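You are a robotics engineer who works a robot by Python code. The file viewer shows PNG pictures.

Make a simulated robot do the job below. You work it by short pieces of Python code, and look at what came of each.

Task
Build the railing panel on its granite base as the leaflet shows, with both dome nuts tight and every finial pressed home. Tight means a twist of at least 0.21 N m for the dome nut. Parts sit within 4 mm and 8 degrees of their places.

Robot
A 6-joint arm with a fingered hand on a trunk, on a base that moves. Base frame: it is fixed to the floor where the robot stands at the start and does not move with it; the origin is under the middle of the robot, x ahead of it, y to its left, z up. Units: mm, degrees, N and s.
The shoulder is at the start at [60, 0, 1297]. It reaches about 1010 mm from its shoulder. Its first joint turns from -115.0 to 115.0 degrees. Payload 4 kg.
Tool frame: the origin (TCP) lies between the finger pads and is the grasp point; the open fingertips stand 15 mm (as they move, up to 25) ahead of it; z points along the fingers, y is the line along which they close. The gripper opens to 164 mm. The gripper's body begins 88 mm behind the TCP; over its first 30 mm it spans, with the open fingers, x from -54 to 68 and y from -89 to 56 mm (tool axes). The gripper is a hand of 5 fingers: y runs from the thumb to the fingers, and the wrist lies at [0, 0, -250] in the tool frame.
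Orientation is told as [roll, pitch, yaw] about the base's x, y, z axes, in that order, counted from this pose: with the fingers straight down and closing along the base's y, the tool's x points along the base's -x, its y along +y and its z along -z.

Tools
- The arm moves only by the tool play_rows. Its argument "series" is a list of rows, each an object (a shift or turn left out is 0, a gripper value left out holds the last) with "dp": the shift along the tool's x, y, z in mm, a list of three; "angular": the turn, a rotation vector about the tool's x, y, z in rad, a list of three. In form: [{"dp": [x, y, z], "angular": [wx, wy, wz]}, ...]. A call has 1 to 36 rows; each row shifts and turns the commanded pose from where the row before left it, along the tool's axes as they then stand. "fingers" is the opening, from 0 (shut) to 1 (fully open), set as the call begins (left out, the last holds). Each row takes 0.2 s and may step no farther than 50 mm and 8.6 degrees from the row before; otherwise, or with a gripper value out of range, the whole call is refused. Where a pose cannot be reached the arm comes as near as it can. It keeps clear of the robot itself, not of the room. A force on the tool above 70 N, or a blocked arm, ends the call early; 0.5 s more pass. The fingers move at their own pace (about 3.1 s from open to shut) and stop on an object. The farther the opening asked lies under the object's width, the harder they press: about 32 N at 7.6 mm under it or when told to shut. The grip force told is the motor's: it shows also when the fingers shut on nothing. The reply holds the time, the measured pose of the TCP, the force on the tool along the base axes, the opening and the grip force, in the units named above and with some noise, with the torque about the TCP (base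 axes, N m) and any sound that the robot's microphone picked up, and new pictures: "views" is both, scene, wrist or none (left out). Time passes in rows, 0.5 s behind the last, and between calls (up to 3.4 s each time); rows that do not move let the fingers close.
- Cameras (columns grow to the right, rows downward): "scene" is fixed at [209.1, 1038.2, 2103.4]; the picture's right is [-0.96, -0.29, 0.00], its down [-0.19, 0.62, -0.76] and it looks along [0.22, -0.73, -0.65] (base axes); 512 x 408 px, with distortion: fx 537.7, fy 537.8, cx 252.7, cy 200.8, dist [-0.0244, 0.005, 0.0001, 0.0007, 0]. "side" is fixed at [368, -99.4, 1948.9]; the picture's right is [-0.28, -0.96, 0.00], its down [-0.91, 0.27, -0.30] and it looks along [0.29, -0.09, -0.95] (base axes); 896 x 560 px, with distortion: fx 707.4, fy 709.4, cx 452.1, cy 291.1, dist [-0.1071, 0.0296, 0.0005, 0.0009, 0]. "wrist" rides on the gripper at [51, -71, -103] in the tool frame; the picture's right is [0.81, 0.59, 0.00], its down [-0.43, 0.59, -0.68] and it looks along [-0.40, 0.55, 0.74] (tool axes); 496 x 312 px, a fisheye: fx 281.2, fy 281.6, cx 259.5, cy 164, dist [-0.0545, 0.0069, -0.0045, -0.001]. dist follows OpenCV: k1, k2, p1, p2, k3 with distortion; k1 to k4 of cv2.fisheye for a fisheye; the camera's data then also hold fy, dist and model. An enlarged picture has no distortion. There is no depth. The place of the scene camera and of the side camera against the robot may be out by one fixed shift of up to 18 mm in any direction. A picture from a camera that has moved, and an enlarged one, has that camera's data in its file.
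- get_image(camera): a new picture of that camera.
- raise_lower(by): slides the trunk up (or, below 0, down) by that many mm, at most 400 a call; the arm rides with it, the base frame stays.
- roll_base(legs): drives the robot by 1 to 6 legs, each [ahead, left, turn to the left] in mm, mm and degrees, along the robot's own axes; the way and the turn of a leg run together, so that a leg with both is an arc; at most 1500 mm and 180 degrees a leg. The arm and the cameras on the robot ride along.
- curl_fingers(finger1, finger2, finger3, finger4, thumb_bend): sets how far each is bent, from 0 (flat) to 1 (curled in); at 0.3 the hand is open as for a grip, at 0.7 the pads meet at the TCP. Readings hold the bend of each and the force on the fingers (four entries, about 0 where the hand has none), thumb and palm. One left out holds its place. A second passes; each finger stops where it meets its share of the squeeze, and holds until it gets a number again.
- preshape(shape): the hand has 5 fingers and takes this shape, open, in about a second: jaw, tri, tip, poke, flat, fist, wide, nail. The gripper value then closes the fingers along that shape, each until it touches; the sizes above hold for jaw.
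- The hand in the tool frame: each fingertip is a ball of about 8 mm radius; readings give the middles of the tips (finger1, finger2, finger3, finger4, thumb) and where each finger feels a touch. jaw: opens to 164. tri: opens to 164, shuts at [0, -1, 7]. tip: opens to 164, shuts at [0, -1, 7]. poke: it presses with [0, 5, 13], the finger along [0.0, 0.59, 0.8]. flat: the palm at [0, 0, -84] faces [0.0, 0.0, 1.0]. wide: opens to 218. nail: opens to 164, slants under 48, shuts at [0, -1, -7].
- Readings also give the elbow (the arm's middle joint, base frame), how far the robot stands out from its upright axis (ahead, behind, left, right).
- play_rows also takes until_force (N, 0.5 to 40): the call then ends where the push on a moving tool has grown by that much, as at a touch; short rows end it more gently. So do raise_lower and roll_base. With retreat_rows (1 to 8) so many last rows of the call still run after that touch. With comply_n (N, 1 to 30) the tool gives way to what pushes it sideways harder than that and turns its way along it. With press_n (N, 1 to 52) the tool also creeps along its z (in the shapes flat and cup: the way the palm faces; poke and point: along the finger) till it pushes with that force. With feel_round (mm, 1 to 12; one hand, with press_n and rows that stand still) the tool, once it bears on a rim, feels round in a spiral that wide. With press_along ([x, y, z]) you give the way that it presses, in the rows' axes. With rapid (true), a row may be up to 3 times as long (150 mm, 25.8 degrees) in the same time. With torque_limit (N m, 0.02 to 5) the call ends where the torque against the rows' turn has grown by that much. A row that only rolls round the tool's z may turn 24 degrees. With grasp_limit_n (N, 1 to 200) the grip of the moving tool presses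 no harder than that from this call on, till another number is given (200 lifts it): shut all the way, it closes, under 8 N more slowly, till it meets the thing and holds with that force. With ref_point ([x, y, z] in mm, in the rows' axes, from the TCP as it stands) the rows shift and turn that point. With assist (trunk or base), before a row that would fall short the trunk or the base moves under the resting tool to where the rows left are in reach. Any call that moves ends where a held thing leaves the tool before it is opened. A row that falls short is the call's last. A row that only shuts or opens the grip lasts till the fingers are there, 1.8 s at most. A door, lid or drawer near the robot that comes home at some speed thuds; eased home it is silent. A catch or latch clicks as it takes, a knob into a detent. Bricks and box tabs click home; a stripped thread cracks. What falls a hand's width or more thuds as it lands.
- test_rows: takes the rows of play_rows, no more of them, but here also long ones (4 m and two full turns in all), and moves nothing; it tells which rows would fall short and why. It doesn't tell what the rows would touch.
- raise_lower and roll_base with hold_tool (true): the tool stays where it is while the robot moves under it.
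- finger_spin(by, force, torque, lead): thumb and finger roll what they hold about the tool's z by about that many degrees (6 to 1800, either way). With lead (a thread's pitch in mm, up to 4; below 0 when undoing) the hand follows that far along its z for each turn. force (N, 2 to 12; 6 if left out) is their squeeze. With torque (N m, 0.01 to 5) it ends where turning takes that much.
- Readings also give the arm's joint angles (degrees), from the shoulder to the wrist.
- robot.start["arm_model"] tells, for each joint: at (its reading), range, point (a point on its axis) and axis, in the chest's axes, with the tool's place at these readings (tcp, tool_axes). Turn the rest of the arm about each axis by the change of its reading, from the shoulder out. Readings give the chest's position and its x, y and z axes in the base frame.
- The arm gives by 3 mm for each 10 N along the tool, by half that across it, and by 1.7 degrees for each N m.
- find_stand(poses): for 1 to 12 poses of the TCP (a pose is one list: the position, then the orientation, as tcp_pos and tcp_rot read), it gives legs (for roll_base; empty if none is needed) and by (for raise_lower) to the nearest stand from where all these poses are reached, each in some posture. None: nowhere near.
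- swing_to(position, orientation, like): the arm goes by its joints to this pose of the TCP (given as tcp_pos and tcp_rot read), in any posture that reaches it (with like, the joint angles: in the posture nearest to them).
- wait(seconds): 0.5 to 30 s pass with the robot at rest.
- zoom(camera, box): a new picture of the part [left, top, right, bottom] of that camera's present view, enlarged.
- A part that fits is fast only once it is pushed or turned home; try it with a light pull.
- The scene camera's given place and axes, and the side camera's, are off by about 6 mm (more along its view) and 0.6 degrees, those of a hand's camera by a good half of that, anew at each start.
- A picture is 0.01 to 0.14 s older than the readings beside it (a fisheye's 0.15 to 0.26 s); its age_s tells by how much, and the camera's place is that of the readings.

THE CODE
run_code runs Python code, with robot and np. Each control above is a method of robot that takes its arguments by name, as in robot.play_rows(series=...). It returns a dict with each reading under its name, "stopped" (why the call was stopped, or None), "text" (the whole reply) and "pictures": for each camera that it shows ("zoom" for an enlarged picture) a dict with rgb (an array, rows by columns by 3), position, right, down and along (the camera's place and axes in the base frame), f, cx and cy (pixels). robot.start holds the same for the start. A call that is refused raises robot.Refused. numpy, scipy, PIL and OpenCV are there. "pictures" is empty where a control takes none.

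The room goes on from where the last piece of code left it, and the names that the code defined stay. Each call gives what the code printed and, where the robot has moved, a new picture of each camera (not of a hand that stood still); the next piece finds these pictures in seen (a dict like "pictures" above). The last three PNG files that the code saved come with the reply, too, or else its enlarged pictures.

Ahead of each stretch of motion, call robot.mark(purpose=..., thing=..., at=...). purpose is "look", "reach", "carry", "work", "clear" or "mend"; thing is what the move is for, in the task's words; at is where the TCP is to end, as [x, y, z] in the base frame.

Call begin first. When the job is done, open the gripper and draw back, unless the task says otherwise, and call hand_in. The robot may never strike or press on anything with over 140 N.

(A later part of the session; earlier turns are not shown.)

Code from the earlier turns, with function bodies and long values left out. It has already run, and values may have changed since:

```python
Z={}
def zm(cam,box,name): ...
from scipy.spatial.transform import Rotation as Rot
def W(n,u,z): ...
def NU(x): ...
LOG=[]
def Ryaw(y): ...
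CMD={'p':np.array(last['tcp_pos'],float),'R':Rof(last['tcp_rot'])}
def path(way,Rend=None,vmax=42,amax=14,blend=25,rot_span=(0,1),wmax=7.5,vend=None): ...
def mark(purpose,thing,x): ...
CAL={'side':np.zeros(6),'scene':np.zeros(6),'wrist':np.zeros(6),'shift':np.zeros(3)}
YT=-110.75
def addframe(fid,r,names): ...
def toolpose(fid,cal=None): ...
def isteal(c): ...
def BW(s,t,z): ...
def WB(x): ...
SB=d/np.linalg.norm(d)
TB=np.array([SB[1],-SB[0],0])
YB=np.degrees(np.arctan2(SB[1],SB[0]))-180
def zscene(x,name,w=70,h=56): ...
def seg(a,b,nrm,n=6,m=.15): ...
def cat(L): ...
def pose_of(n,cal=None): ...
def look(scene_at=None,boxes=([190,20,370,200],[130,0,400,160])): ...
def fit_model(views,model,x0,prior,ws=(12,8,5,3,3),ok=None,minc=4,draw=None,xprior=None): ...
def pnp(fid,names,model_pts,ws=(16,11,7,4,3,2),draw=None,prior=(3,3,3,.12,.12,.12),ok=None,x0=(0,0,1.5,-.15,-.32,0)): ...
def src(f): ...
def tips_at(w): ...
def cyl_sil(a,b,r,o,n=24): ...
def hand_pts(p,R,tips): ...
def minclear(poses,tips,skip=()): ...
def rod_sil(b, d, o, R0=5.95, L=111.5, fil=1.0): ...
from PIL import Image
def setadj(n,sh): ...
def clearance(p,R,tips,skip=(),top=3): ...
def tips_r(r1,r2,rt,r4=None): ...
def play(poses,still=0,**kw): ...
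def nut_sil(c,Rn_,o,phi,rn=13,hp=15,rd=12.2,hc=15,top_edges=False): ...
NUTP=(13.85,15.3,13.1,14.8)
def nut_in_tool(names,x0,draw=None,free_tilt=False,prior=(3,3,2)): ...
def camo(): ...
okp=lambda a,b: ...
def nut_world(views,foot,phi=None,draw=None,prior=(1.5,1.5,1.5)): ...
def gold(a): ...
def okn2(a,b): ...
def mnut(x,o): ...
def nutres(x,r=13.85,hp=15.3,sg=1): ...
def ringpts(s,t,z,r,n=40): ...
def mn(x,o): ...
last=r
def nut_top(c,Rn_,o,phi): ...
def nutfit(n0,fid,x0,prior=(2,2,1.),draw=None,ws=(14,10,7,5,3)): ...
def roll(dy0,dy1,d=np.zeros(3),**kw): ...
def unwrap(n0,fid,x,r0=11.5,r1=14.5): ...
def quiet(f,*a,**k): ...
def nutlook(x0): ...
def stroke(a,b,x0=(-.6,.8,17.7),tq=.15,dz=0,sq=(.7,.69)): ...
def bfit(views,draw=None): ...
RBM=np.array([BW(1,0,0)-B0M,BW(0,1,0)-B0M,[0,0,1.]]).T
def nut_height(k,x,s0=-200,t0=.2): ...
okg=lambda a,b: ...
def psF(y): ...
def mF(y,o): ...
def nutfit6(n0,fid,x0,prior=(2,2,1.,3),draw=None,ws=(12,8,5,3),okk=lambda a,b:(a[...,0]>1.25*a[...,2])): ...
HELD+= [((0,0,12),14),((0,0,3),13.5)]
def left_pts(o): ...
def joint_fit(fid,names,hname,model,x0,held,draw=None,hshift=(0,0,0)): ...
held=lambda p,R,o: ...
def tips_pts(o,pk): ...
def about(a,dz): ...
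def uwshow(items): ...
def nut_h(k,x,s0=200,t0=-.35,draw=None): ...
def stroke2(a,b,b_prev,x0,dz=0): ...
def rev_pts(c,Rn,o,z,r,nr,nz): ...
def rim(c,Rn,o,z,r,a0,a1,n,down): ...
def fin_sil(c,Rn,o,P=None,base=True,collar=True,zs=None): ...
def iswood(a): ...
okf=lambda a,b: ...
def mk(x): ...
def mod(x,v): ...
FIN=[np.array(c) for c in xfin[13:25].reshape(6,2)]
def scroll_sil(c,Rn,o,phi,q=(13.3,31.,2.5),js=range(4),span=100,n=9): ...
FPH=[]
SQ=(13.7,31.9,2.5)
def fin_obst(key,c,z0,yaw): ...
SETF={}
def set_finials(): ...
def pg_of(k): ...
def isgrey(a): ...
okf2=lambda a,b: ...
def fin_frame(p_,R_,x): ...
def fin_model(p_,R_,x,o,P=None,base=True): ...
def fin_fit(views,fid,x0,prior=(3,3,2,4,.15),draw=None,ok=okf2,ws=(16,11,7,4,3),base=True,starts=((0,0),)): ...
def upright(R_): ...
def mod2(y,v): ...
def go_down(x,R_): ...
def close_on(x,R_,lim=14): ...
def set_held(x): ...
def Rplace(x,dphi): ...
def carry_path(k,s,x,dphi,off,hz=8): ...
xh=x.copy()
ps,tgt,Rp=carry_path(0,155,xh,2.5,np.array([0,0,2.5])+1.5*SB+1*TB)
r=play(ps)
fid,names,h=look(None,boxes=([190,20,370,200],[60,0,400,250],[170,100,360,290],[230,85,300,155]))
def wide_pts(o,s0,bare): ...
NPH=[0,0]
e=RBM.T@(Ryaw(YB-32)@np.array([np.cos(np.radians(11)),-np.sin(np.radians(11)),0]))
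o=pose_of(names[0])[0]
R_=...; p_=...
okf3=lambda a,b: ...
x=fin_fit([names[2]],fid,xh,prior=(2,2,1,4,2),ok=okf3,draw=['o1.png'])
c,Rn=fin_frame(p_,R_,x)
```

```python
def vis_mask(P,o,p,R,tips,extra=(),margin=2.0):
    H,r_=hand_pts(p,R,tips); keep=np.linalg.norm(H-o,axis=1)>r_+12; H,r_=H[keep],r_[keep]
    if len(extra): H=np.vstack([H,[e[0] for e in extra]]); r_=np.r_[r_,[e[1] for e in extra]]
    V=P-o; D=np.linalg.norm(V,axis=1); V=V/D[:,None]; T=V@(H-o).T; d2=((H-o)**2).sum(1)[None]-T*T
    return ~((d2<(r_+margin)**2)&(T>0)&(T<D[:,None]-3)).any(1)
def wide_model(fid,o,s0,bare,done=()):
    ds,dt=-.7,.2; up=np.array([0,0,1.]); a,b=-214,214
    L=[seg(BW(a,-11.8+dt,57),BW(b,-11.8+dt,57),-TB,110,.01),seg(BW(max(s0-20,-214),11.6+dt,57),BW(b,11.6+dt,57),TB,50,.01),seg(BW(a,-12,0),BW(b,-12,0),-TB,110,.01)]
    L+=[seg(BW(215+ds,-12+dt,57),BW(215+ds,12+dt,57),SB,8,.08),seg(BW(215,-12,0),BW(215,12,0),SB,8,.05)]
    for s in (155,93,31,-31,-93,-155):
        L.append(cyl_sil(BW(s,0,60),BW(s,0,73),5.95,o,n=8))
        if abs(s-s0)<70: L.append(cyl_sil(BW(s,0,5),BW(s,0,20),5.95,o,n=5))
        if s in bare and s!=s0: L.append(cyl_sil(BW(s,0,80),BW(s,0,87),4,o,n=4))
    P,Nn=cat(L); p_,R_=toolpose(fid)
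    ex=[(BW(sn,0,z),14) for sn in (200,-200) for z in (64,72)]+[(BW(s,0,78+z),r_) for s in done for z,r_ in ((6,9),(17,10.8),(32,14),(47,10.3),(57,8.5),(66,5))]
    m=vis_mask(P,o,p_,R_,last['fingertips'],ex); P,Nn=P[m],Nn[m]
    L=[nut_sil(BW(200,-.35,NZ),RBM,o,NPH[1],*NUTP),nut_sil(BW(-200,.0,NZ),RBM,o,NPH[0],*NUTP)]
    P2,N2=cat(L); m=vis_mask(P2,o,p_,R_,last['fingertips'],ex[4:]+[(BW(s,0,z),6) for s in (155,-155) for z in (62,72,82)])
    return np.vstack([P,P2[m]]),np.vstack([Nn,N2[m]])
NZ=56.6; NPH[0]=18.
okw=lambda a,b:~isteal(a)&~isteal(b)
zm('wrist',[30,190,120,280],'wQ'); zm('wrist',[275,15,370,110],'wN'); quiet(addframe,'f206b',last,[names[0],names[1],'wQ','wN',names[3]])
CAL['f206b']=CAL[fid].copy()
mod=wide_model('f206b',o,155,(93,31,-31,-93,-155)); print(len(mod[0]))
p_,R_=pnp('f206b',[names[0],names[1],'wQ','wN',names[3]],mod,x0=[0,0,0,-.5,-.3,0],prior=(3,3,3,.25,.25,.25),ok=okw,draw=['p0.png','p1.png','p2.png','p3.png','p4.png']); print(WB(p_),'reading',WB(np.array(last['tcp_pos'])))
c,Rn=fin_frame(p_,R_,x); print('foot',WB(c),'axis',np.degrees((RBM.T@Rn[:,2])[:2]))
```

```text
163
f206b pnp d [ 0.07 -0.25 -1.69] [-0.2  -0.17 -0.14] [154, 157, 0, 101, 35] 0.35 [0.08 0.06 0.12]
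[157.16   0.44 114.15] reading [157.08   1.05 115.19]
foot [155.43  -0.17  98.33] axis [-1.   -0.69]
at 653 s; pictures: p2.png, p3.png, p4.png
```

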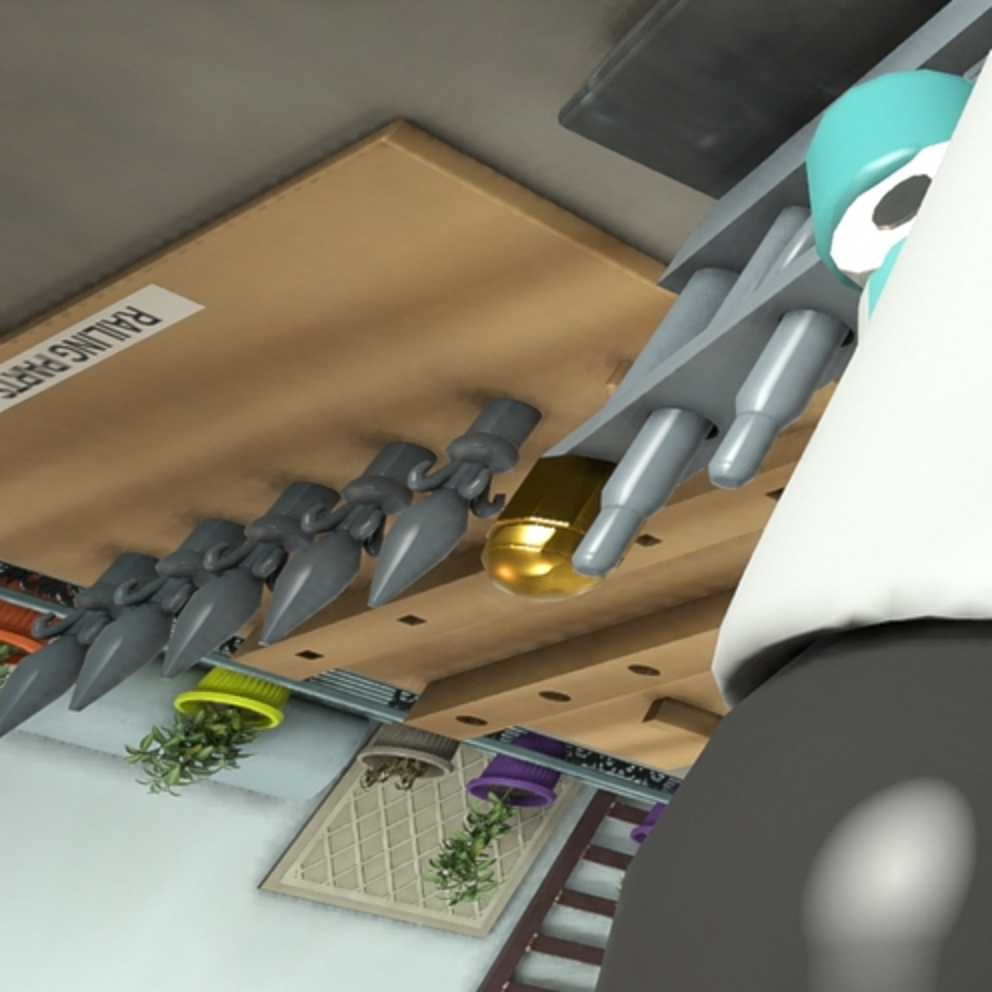

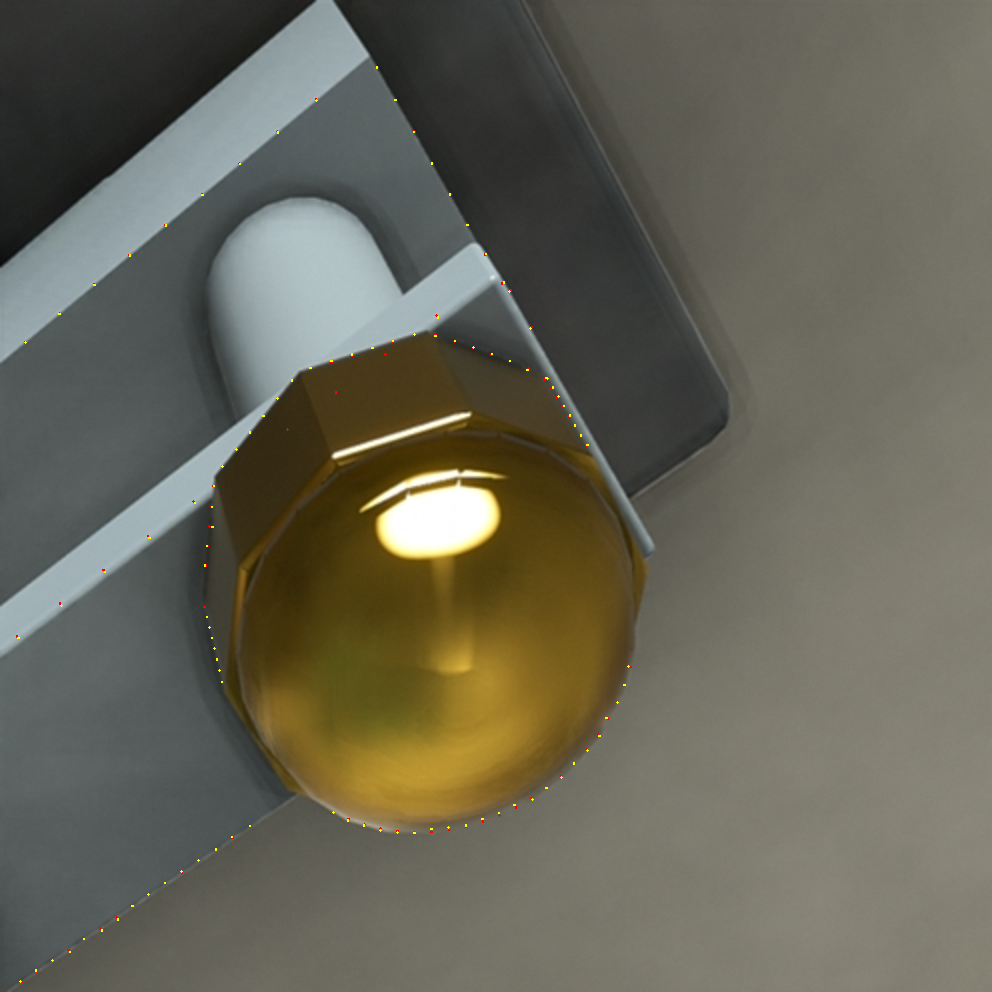

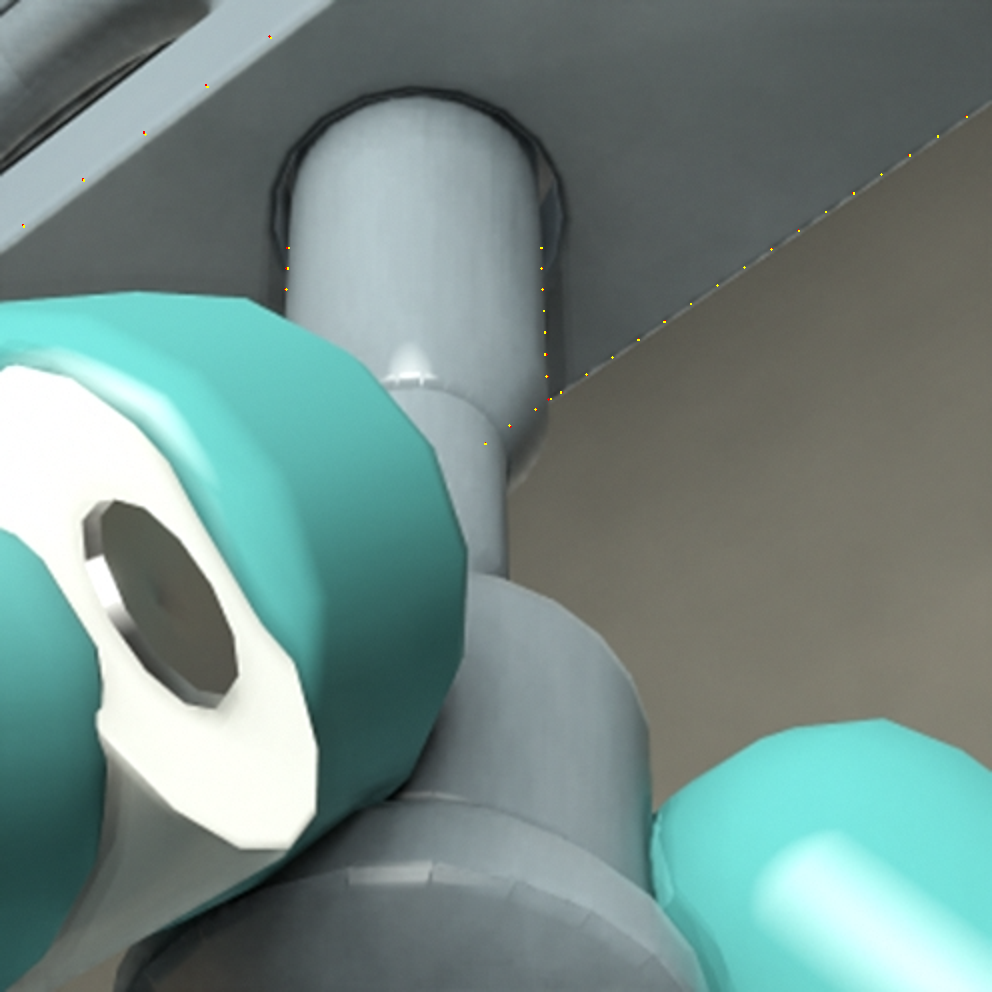

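```python
def align_down(x,foot,axis,s,depth,tq=4,t0=0,dyaw=0):
    # turn about the foot so that the axis stands upright, shift over the picket, then go straight down
    Rc=Rot.from_rotvec(np.radians(axis[1])*SB*np.sign(np.cross(SB,TB)[2])-np.radians(axis[0])*TB*np.sign(np.cross(SB,TB)[2])+np.radians(dyaw)*np.array([0,0,1.])).as_matrix()
    p0=CMD['p'].copy(); R0_=CMD['R'].copy(); R1=Rc@R0_; lat=(s-foot[0])*SB+(t0-foot[1])*TB+(R0_-R1)@x[:3]
    top=foot[2]-89.5; ps=[]
    for f_,z in ((.5,.2*top),(1,.5*top)):
        ps.append((p0+lat*f_-[0,0,z],R0_@Rot.from_rotvec(Rot.from_matrix(R0_.T@R1).as_rotvec()*f_).as_matrix()))
    z=.5*top
    while z<depth: z=min(z+2.5,depth); ps.append((p0+lat-[0,0,z],R1))
    off=np.array(last['tcp_pos'])-CMD['p']; r=play(ps,until_force=tq)
    if r['stopped']: CMD['p']=CMD['p']-off; CMD['R']=R1
    return r
print(np.cross(SB,TB))
ax=np.degrees((RBM.T@Rn[:,2])[:2])
Rc=Rot.from_rotvec(np.radians(ax[1])*SB*np.sign(np.cross(SB,TB)[2])-np.radians(ax[0])*TB*np.sign(np.cross(SB,TB)[2])).as_matrix(); print(RBM.T@Rc@Rn[:,2], np.linalg.det(RBM))
```

```text
[ 0.  0. -1.]
[-0. -0.  1.] -1.0000000000000286
at 653 s; pictures: none, as the robot has not moved
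```

```python
foot=np.array([155.7,-.6,99.0])
r=align_down(x,foot,ax,155,23); print(r['text'][:480])
def panel_look(s0,bare,done,xh,x0=(0,0,0,-.3,-.25,0),draw=True):
    global fid,names,p_,R_
    fid,names,h=look(None,boxes=([190,20,370,200],[200,0,420,160],[170,100,360,290],[230,85,300,155]))
    o=pose_of(names[0])[0]; CAL[fid]=np.array(x0,float)
    p_,R_=pnp(fid,[names[0],names[1],names[3]],wide_model(fid,o,s0,bare,done),x0=list(x0),prior=(3,3,2,.2,.2,.2),ok=okw,draw=['p0.png','p1.png','p2.png'] if draw else None)
    x=fin_fit([names[2]],fid,xh,prior=(2,2,1.5,4,2),ok=okf3,draw=['o1.png'] if draw else None)
    c,Rn=fin_frame(p_,R_,x); ax=np.degrees((RBM.T@Rn[:,2])[:2]); e=RBM.T@(Rn@np.array([np.cos(np.radians(x[3])),np.sin(np.radians(x[3])),0])); yaw=-np.degrees(np.arctan2(e[1],e[0]))
    print('tool',WB(p_),'reading',WB(np.array(last['tcp_pos'])),'cmd',WB(CMD['p']),'| foot',WB(c),'axis',ax,'turn',round(yaw,1))
    return x,WB(c),ax,yaw
x,foot,ax,yaw=panel_look(155,(93,31,-31,-93,-155),(),x)
zscene(BW(155,0,90),'hA',40,32)
```

```text
t 656.0 stop stopped in row 10: the force on the tool changed by as much as was asked; the commanded pose now lies on the row's line, as far along as the tool got | nuz [ 640.77  468.4  1010.  ] rot [-0.4, -1.4, -102.6] F [ 0.56 -1.5  -0.4 ] M [-0.01, -0.03, 0.01] w 14.6 grip 14.0 [0.1, 5.4, 8.8, 0.0, 12.1, 0.0]
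    ['touch: [-, [4.7, 4.7, 5.6], [-7.2, 6.1, 6.7], -, [-2.5, -9.7, 5.3]]', "joints allow a turn about the tool's z of: [120.0, -220.0]", 'heard: snap', "stopped in row 10: the force on the tool changed by as much as was asked; the commanded pose now lies on the row's line, as far along as the tool got"]
    cmd [ 640.77  468.4  1010.  ] meas-cmd [0. 0. 0.]
time_s: 656.0
tcp_pos: [764.6, 213.0, 1010.0]
tcp_rot: [-0.4, -1.4, -102.6]
wrist_force: [0.0, -1.6, -0.4]
moment: [-0.01, -0.03, 0.01]
width: 14.6
finger_force: 14.0
shape: tip
bend: [0.27, 0.69, 0.68, 0.2, 0.66]
finger forces: [0.1, 5.4, 8.8, 0.0, 12.1, 0.0]
fingertips: [[89.2, -28.8, 4.9], [7.1, 10.4, 6.0], [-7.5, 10.8, 6.4], [-95.2, -31.0, 2.8], [-0.2, -14.7, 5.1]]
touch: [-, [4.7, 4.7, 5.6], [-7.2, 6.1, 6.7], -, [-2.5, -9.7, 5.3]]
joint angles: [-58.0, 66.5, 0.0, 49.0, -
f207 pnp d [-0.4  -0.84  1.18] [ 0.34 -0.76  0.06] [130, 134, 25] 0.32 [0.09 0.07 0.14]
finial in tool [-1.92 -0.64 15.9   5.32  0.39  0.91] {'n': [87], 'med': 0.26, 'sd': array([0.13, 0.21, 0.18, 0.5 , 0.32, 0.22])}
tool [156.91   1.    94.27] reading [157.25   1.43  92.99] cmd [154.92  -0.04  88.08] | foot [154.75   0.33  78.4 ] axis [0.03 0.1 ] turn 2.6
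at 656 s; pictures: scene, wrist, side, p2.png, o1.png, hA.png
```

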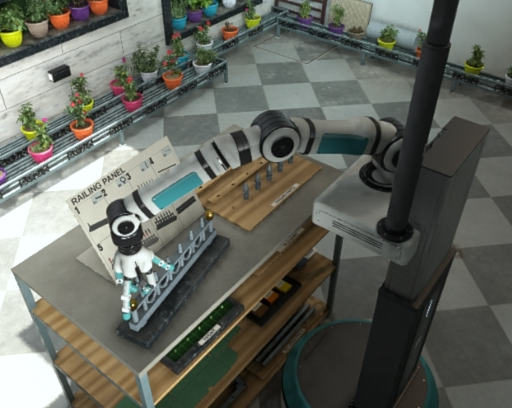

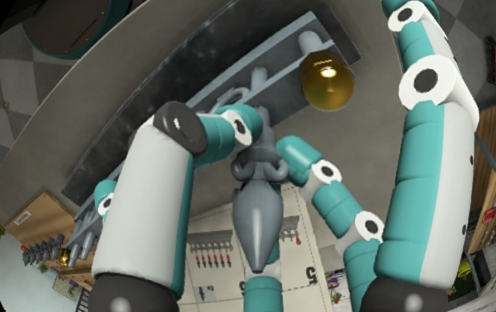

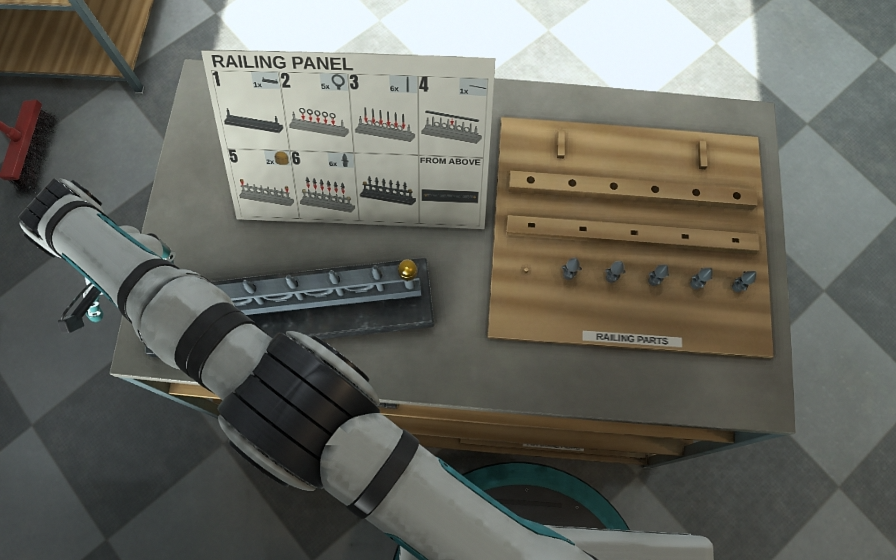

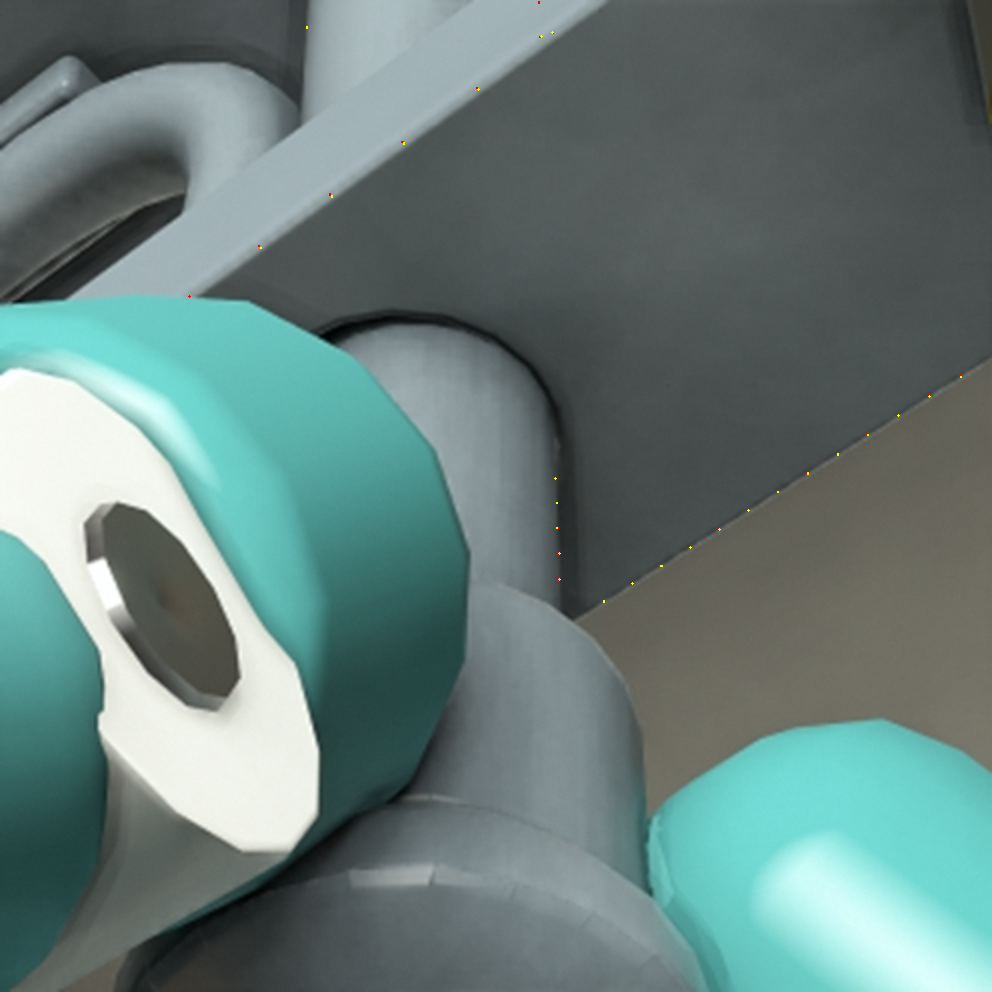

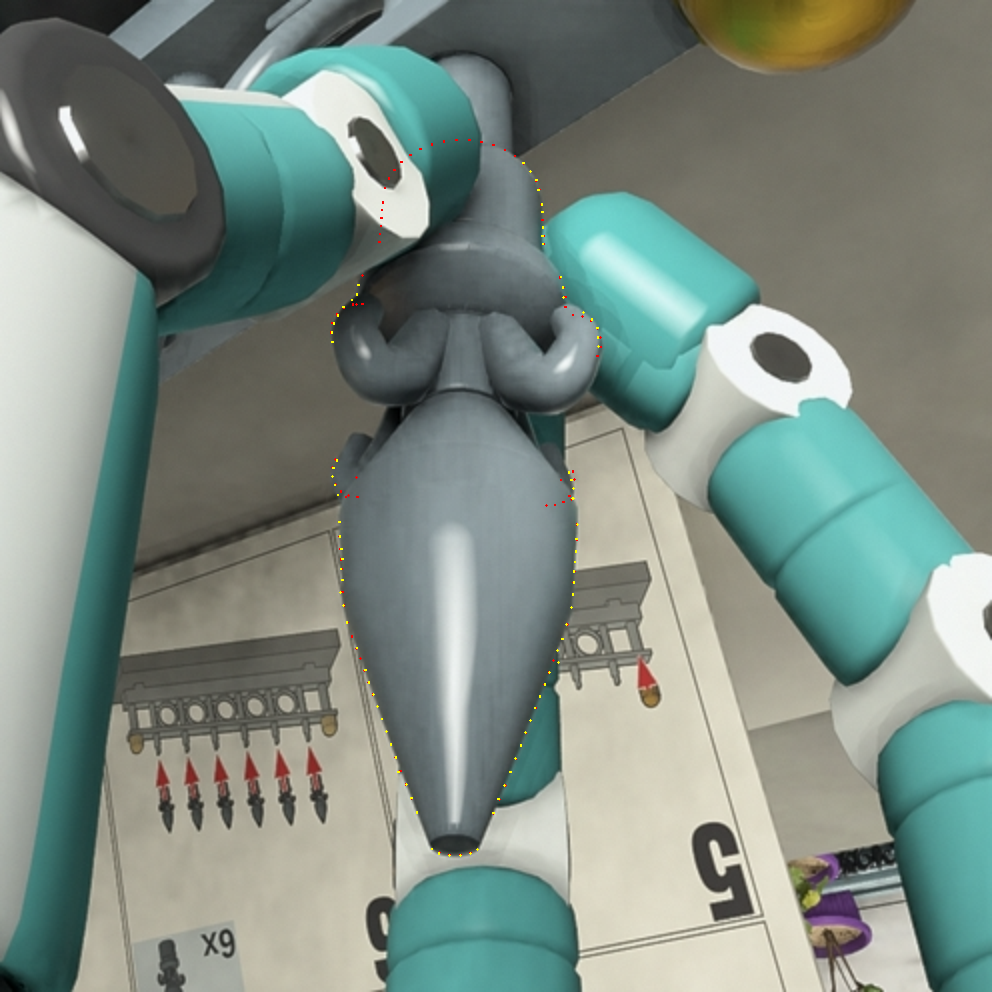

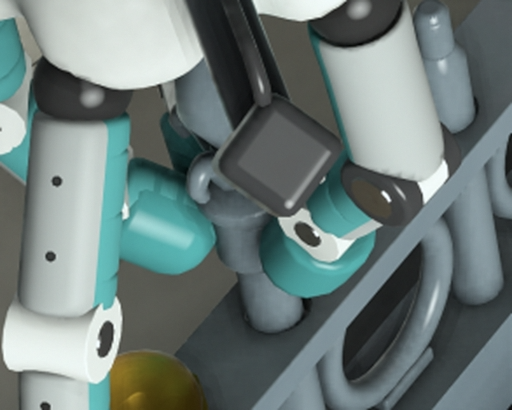

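```python
print([(L['time_s'],L['heard']) for L in LOG if 'heard' in L])
p0=CMD['p'].copy(); z0=last['tcp_pos'][2]
r=play([(p0-[0,0,z],CMD['R']) for z in (1.5,3,4.2,5)],grasp_limit_n=22); print(r['text'][:200], r.get('heard'))
x,foot,ax,yaw=panel_look(155,(93,31,-31,-93,-155),(),x,x0=(0,0,.5,0,-.5,0),draw=False)
```

```text
[(656.0, 'snap')]
t 657.3 stop None | nuz [ 641.01  468.6  1009.3 ] rot [-0.3, -1.3, -102.7] F [-0.6  -0.12  4.6 ] M [-0.01, 0.03, -0.02] w 15.5 grip 22.4 [0.0, 10.1, 14.3, 0.0, 20.9, 0.0]
    ['touch: [-, [3.4, 4.3, 5.7], [-6.1, 5.5, 5.5], -, [-1.0, -9.7, 4.6]]', "joints allow a turn about the tool's z of: [120.0, -220.0]"]
    cmd [ 639.76  465.84 1000.08] meas-cmd [1.25 2.76 9.22]
time_s: 657.3
tcp_pos: [764.9, 213.1, 1009.3]
tcp_rot: [-0.3, -1.3, -102.7]
wrist_force: [-0.6, 0.1, 4.6]
moment: [-0.01, 0.03, -0.02]
width: 15.5
finger_force: 22.4
shape: tip
bend: [0.27, 0.69, 0.68 None
f208 pnp d [-0.87 -1.18  1.33] [ 0.09 -0.81 -0.02] [132, 133, 22] 0.36 [0.12 0.07 0.17]
finial in tool [-2.18 -0.82 14.91  5.92  0.23  0.72] {'n': [85], 'med': 0.24, 'sd': array([0.12, 0.22, 0.17, 0.57, 0.32, 0.21])}
tool [157.54   0.81  93.52] reading [157.4    1.71  92.29] cmd [154.92  -0.04  83.08] | foot [155.12  -0.02  78.65] axis [ 0.36 -0.2 ] turn 3.0
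at 657 s; pictures: scene, wrist, side, w208_1.png, w208_2.png, w208_3.png
```

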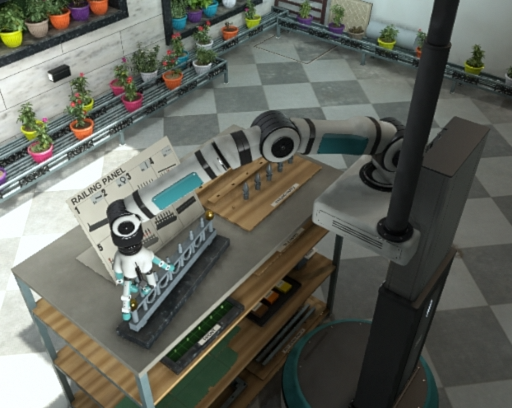

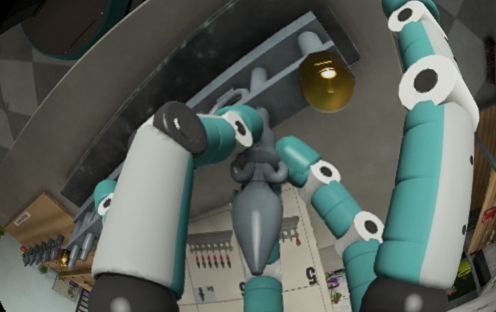

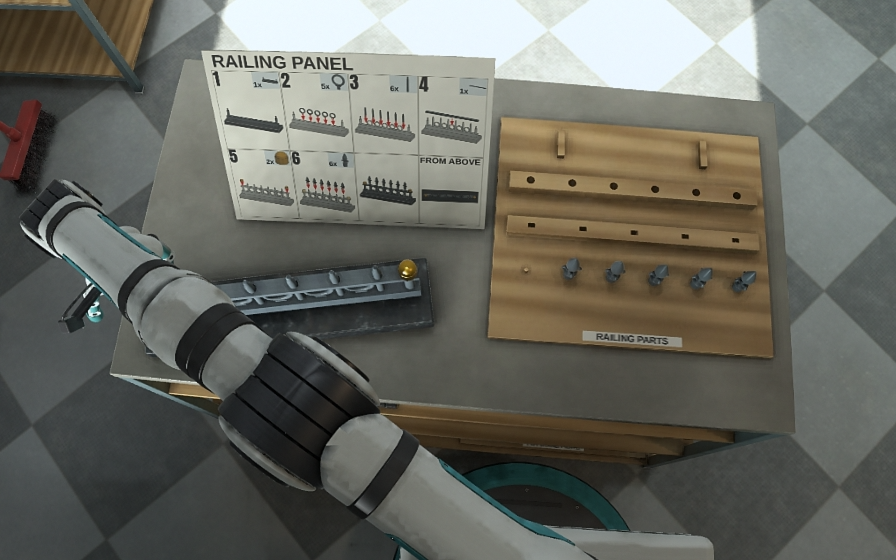

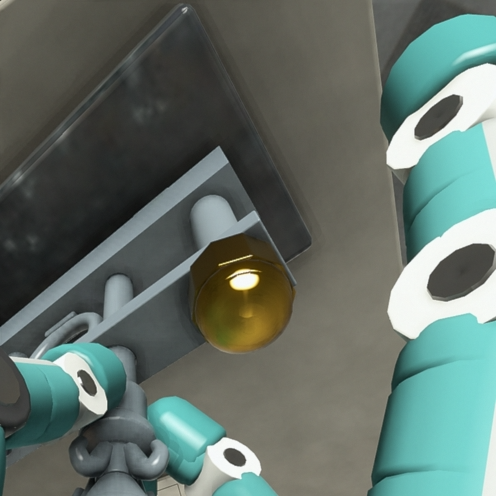

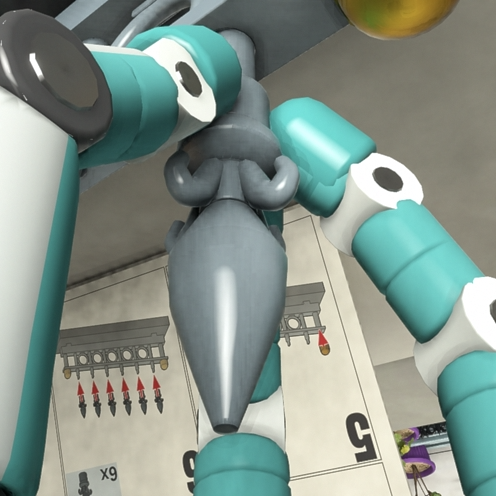

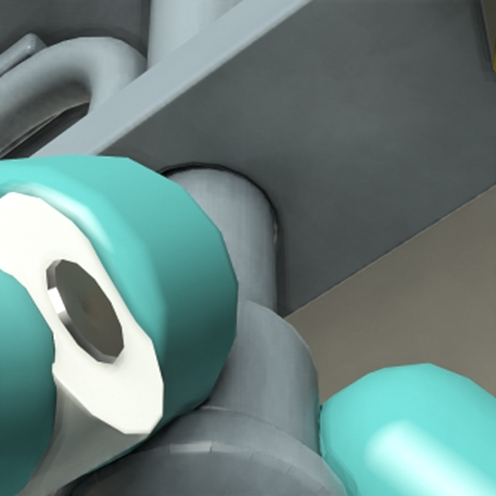

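```python
p1=CMD['p'].copy()
r=play([(p1-[0,0,z],CMD['R']) for z in (2.5,5,6.5)]); print(r.get('heard'))
x,foot,ax,yaw=panel_look(155,(93,31,-31,-93,-155),(),x,x0=(0,0,.5,0,-.5,0),draw=False); kp=names[3]
r=play([(p0+[0,0,z],CMD['R']) for z in (-8,-3,1,3.5,4.5)],still=2); print(r.get('heard'),r.get('mean force'))
x,foot,ax,yaw=panel_look(155,(93,31,-31,-93,-155),(),x,x0=(0,0,.5,0,-.5,0),draw=False)
M=Image.new('RGB',(992,496)); M.paste(Image.fromarray(np.asarray(Z[kp]['rgb']).astype(np.uint8)),(0,0)); M.paste(Image.fromarray(np.asarray(Z[names[3]]['rgb']).astype(np.uint8)),(496,0)); M.save('m1.png')
zscene(BW(155,0,50),'hA',50,40)
```

```text
t 658.4 stop None | nuz [ 642.02  470.47 1006.8 ] rot [-0.1, -1.3, -102.7] F [ 0.11 -1.14 12.5 ] M [-0.04, 0.02, 0.02] w 15.6 grip 21.4 [0.0, 10.3, 15.5, 0.1, 22.6, 0.1]
    ['touch: [-, [3.9, 3.2, 5.5], [-6.6, 5.4, 5.6], -, [-0.2, -9.9, 4.7]]', "joints allow a turn about the tool's z of: [120.0, -220.0]"]
    cmd [639.76 465.84 993.58] meas-cmd [ 2.26  4.63 13.22]
None
f209 pnp d [-0.84 -1.27  0.62] [ 0.   -0.43 -0.08] [135, 134, 25] 0.37 [0.1  0.06 0.16]
finial in tool [-2.98 -0.74 13.61  5.68  0.39  0.41] {'n': [90], 'med': 0.29, 'sd': array([0.15, 0.23, 0.18, 0.53, 0.36, 0.25])}
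tool [158.49   1.69  91.27] reading [159.05   3.04  89.79] cmd [154.92  -0.04  76.58] | foot [155.26   0.86  77.73] axis [0.8  0.09] turn 2.7
t 661.0 stop None | nuz [ 640.45  468.39 1015.9 ] rot [-0.3, -1.4, -102.7] F [ 0.62 -0.51 -1.6 ] M [0.01, -0.02, 0.03] w 14.5 grip 21.8 [0.1, 8.8, 13.9, 0.0, 19.7, 0.0]
    ['mean force: [0.63, -0.3, -1.32]', 'touch: [-, [4.2, 3.3, 6.0], [-6.0, 6.1, 5.7], -, [-0.9, -10.5, 4.9]]', "joints allow a turn about the tool's z of: [120.0, -220.0]"]
    cmd [ 639.76  465.84 1009.58] meas-cmd [0.69 2.55 6.32]
None [0.63, -0.3, -1.32]
f210 pnp d [-0.34 -0.45  0.39] [ 0.11 -0.51  0.01] [144, 142, 29] 0.32 [0.09 0.07 0.14]
finial in tool [-2.51 -0.84 15.13  7.43 -0.12  0.72] {'n': [88], 'med': 0.25, 'sd': array([0.11, 0.2 , 0.17, 0.59, 0.31, 0.2 ])}
tool [157.94   0.71 100.12] reading [157.3    1.12  98.89] cmd [154.92  -0.04  92.58] | foot [155.18  -0.23  85.04] axis [ 0.42 -0.25] turn 4.6
at 661 s; pictures: scene, wrist, side, w210_3.png, m1.png, hA.png
```

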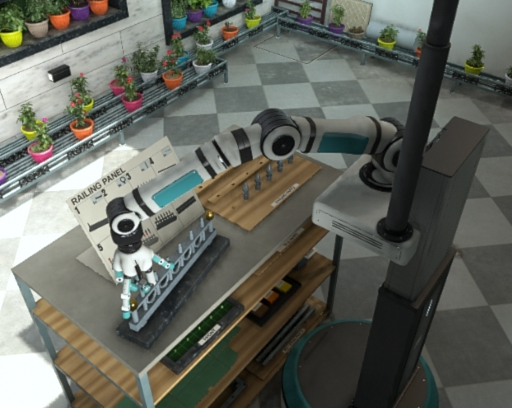

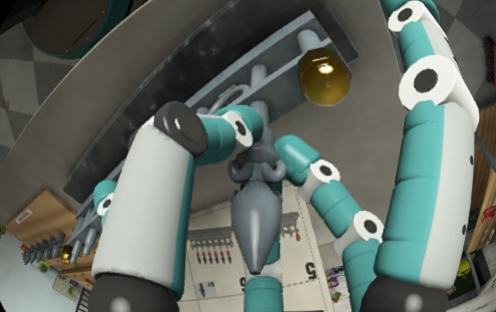

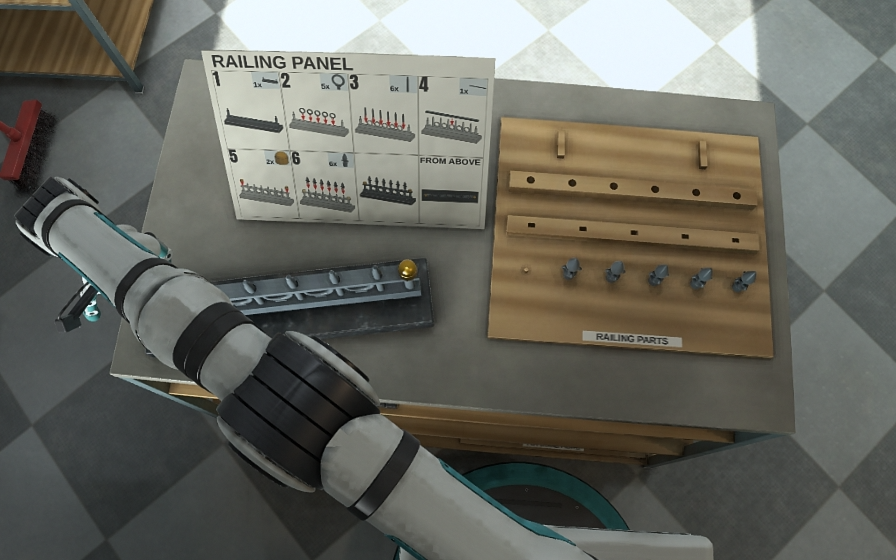

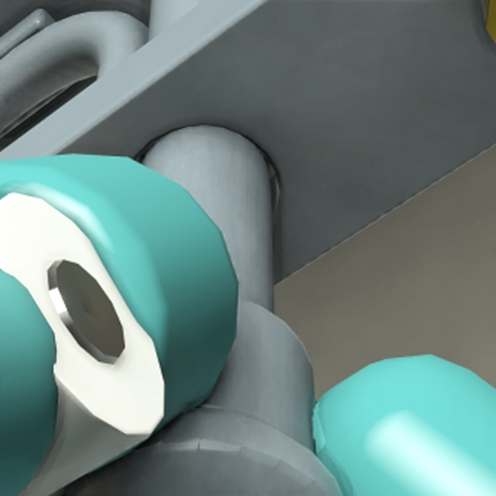

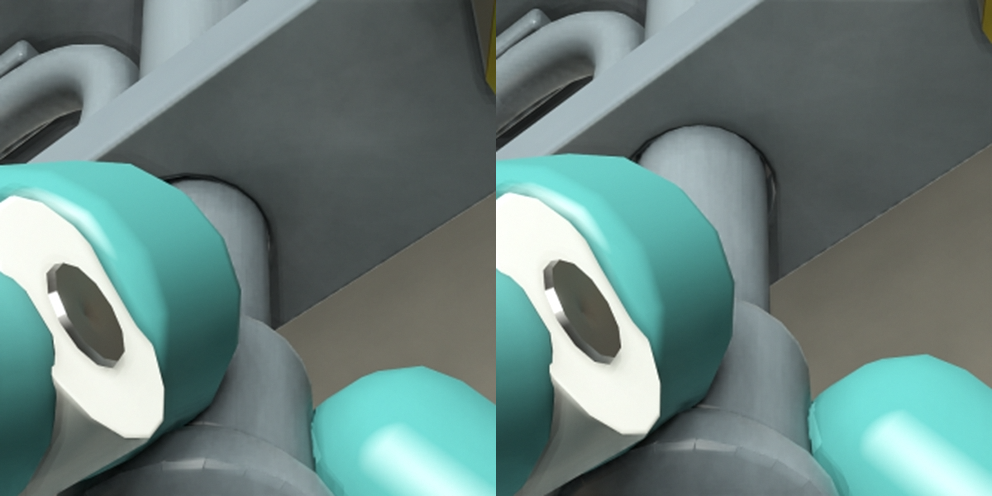

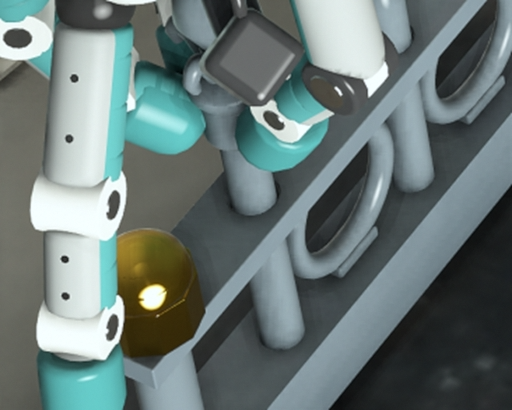

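```python
p1=CMD['p'].copy(); R1=CMD['R'].copy(); R2=Rot.from_euler('z',-3.5,degrees=True).as_matrix()@R1
ps=path([p1-[0,0,9.5]],R2,vmax=4,amax=2.5,rot_span=(0,.6))
r=play(ps); print(r.get('heard'))
x,foot,ax,yaw=panel_look(155,(93,31,-31,-93,-155),(),x,x0=(0,0,.5,0,-.5,0),draw=False)
```

```text
t 662.3 stop None | nuz [ 640.63  467.92 1008.8 ] rot [-0.3, -1.4, -106.1] F [1.57 0.38 1.1 ] M [0.02, -0.08, 0.02] w 15.2 grip 22.1 [0.1, 9.5, 15.6, 0.1, 21.5, 0.0]
    ['touch: [-, [3.7, 4.2, 5.3], [-5.7, 5.7, 5.9], -, [-1.2, -9.5, 4.9]]', "joints allow a turn about the tool's z of: [110.0, -220.0]"]
    cmd [ 639.76  465.84 1000.08] meas-cmd [0.87 2.08 8.72]
None
f211 pnp d [ 0.26 -0.14  0.17] [-0.21 -0.4  -0.09] [140, 138, 26] 0.3 [0.1  0.06 0.15]
finial in tool [-2.47 -0.7  15.04  8.18 -0.42  1.53] {'n': [82], 'med': 0.33, 'sd': array([0.14, 0.26, 0.18, 0.58, 0.37, 0.24])}
tool [157.25   0.62  92.31] reading [156.8    1.2   91.79] cmd [154.92  -0.04  83.08] | foot [154.46  -0.36  77.34] axis [ 0.08 -0.55] turn 1.9
at 662 s; pictures: scene, wrist, side, w211_1.png, w211_2.png, w211_3.png
```

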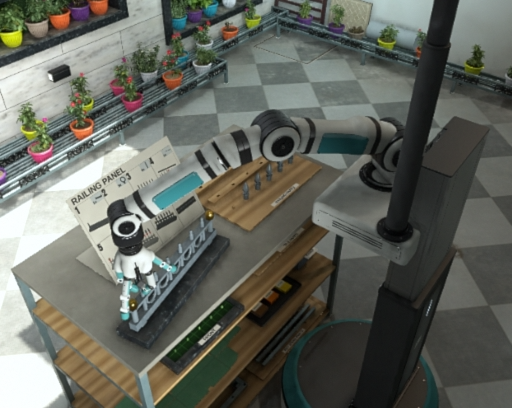

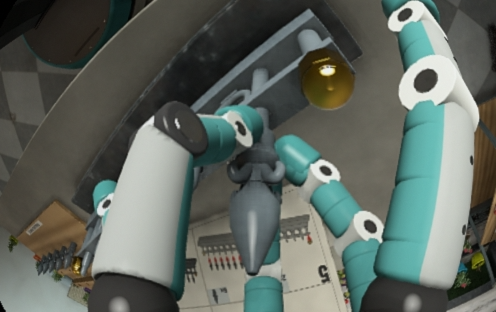

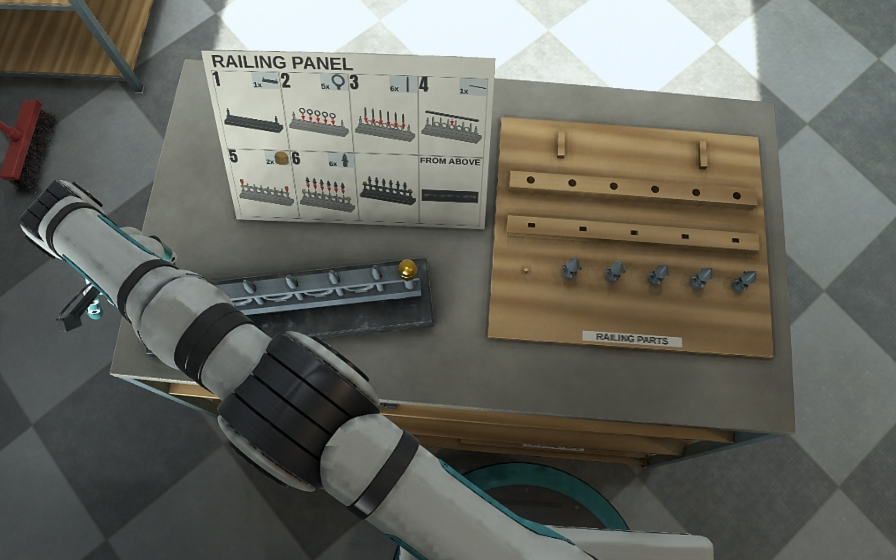

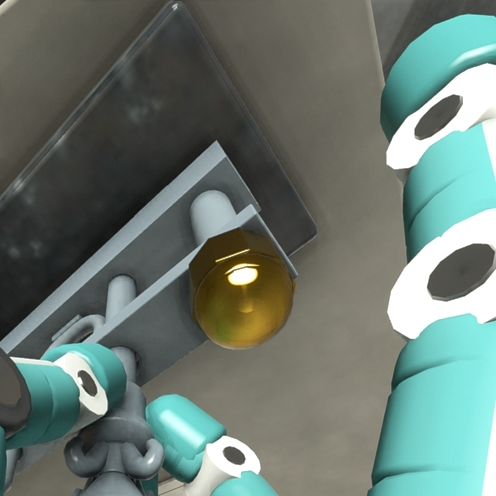

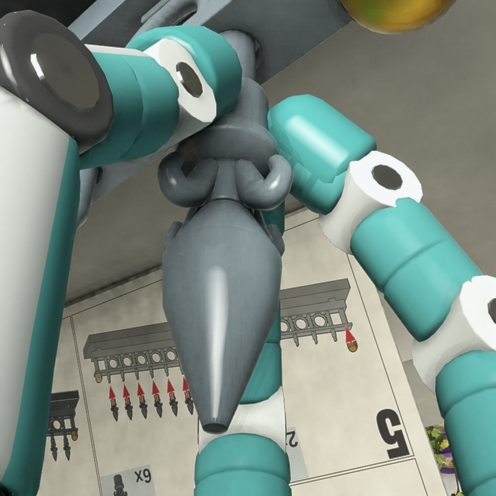

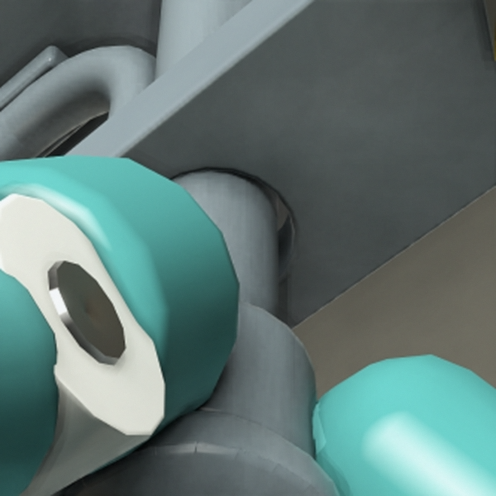

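```python
RF=Ryaw(YT+1.5); FT=np.array([-.6,.3,17.0])
def to_next(k,s,x,offT=(-3.3,.3,2.6),go=True):
    global r
    SETF[k-1]=s; HELD.clear(); set_finials()
    p0=CMD['p'].copy(); R0_=CMD['R'].copy(); dd=R0_@np.array([x[0]+.3,x[1]-.8,0])*.8; true_off=p_-p0
    pre=[(p0+dd*f+[0,0,z],R0_) for f,z in ((0,0),(0,1.5),(.5,2.5),(1,3.5),(1,6))]
    CMD['p']=pre[-1][0].copy(); c=NU(CMD['p'])
    hov=W(*(FIN[k]-np.array(offT[:2])),859.7+60-offT[2])-RF@np.array([FT[0],FT[1],0])
    way=[W(c[0],c[1],1078),W(722,20,1046),hov+[0,0,78],hov] if c[1]>150 else [W(c[0],c[1],1080),hov+[0,0,84],hov]
    ps=pre+path(way,RF,vmax=48,amax=12,blend=[16,70,30] if len(way)==4 else [16,34],rot_span=(.2,.75),vend=8); CMD['p']=p0; CMD['R']=R0_
    n=len(ps); cl=[]
    for j,(p,R) in enumerate(ps):
        f=j/(n-1); off=true_off*np.array([1,1,.6])*(1-f)+(W(*offT)-W(0,0,0))*f; cl.append((j,)+tuple(clearance(p+off,R,tips_at(44),top=1)[0]))
    print(cl[4:])
    if not go: return
    assert min(c_[2] for c_ in cl[4:])>2
    mark('clear','finial',ps[8][0]); mark('reach','finial',hov-[0,0,43])
    r=play(ps,fingers=.27,grasp_limit_n=16); print(r['fingertips'])
to_next(1,155,x,go=False)
```

```text
[(4, 'top1a', 8.5), (5, 'top1a', 8.5), (6, 'top1s0', 5.8), (7, 'top1a', 11.4), (8, 'top1c', 17.9), (9, 'top1d', 30.4), (10, 'top1d', 17.6), (11, 'top1c', 48.9), (12, 'set-93', 46.1), (13, 'set-93', 43.2), (14, 'set-155', 41.2), (15, 'nutR', 39.2), (16, 'nutR', 41.9), (17, 'set-155', 45.4), (18, 'nutR', 36.1), (19, 'nutR', 52.3), (20, 'fin2d', 60.9), (21, 'fin2d', 42.6), (22, 'fin2d', 22.2), (23, 'fin2c', 13.7), (24, 'fin2a', 9.5), (25, 'fin2a', 9.2)]
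at 662 s; pictures: none, as the robot has not moved
```

```python
to_next(1,155,x)
def tray_look(k,z0,box=[190,60,350,220],tilt=.15):
    global fid,names,p_,R_
    fid,names,h=look(None,boxes=(box,)); CAL[fid]=np.array([0,0,0,-.17,-.2,0.]); p_,R_=toolpose(fid)
    return fin_fit([names[0]],fid,np.r_[FT[0],FT[1],z0,FPH[k]-1.5,upright(R_)],prior=(3,3,2,3,tilt),draw=['o1.png'],starts=((0,0),(2.5,0),(-2.5,0),(0,3),(0,-3)))
x=tray_look(1,60)
zscene(BW(155,0,100),'hA',50,40); zm('side',[110,255,206,315],'sA'); setadj('sA',(.38,.67))
def check_set(views,s,draw=None):
    RBr=np.array([SB,np.cross([0,0,1.],SB),[0,0,1.]]).T
    def m(y,o):
        Rn=RBr@Rot.from_rotvec(np.radians([y[4],y[5],0])).as_matrix(); c=BW(*y[:3]); return cat([fin_sil(c,Rn,o),scroll_sil(c,Rn,o,y[3],SQ,span=60,n=7)])
    y,i=fit_model(views,m,[s,0,78,0,0,0],[2,2,2,6,1,1],ws=(10,7,4,3),ok=lambda a,b:(a[...,0]<a[...,2])&~isteal(a)&(b[...,0]>b[...,2]),minc=2.5,draw=draw); print('set finial',y,i['n'],i['med']); return y
check_set(['hA','sA'],155,['o2.png','o3.png'])
```

```text
[(4, 'top1a', 8.5), (5, 'top1a', 8.5), (6, 'top1s0', 5.8), (7, 'top1a', 11.4), (8, 'top1c', 17.9), (9, 'top1d', 30.4), (10, 'top1d', 17.6), (11, 'top1c', 48.9), (12, 'set-93', 46.1), (13, 'set-93', 43.2), (14, 'set-155', 41.2), (15, 'nutR', 39.2), (16, 'nutR', 41.9), (17, 'set-155', 45.4), (18, 'nutR', 36.1), (19, 'nutR', 52.3), (20, 'fin2d', 60.9), (21, 'fin2d', 42.6), (22, 'fin2d', 22.2), (23, 'fin2c', 13.7), (24, 'fin2a', 9.5), (25, 'fin2a', 9.2)]
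t 669.5 stop None | nuz [ 756.21 -131.76  921.2 ] rot [0.2, 0.5, -109.3] F [-0.22  0.02 -0.6 ] M [0.01, 0.0, 0.0] w 44.5 grip 0.0 [0.1, 0.1, 0.0, 0.1, 0.1, 0.1]
    ["joints allow a turn about the tool's z of: [170.0, -170.0]"]
    cmd [ 761.08 -133.94  917.1 ] meas-cmd [-4.87  2.18  4.1 ]
[[111.4, -36.3, -11.1], [17.9, 23.7, 7.3], [-17.8, 23.8, 6.2], [-112.1, -37.2, -11.1], [0.1, -30.3, 6.6]]
finial in tool [-1.83  1.48 64.49 -3.54  0.35 -0.32] {'n': [78], 'med': 0.27, 'sd': array([0.1 , 0.14, 0.28, 0.75, 0.11, 0.1 ])}
set finial [154.82   0.5   76.88   2.73  -0.24  -0.04] [76, 58] 0.53
at 670 s; pictures: scene, wrist, side, sA.png, o2.png, o3.png
```

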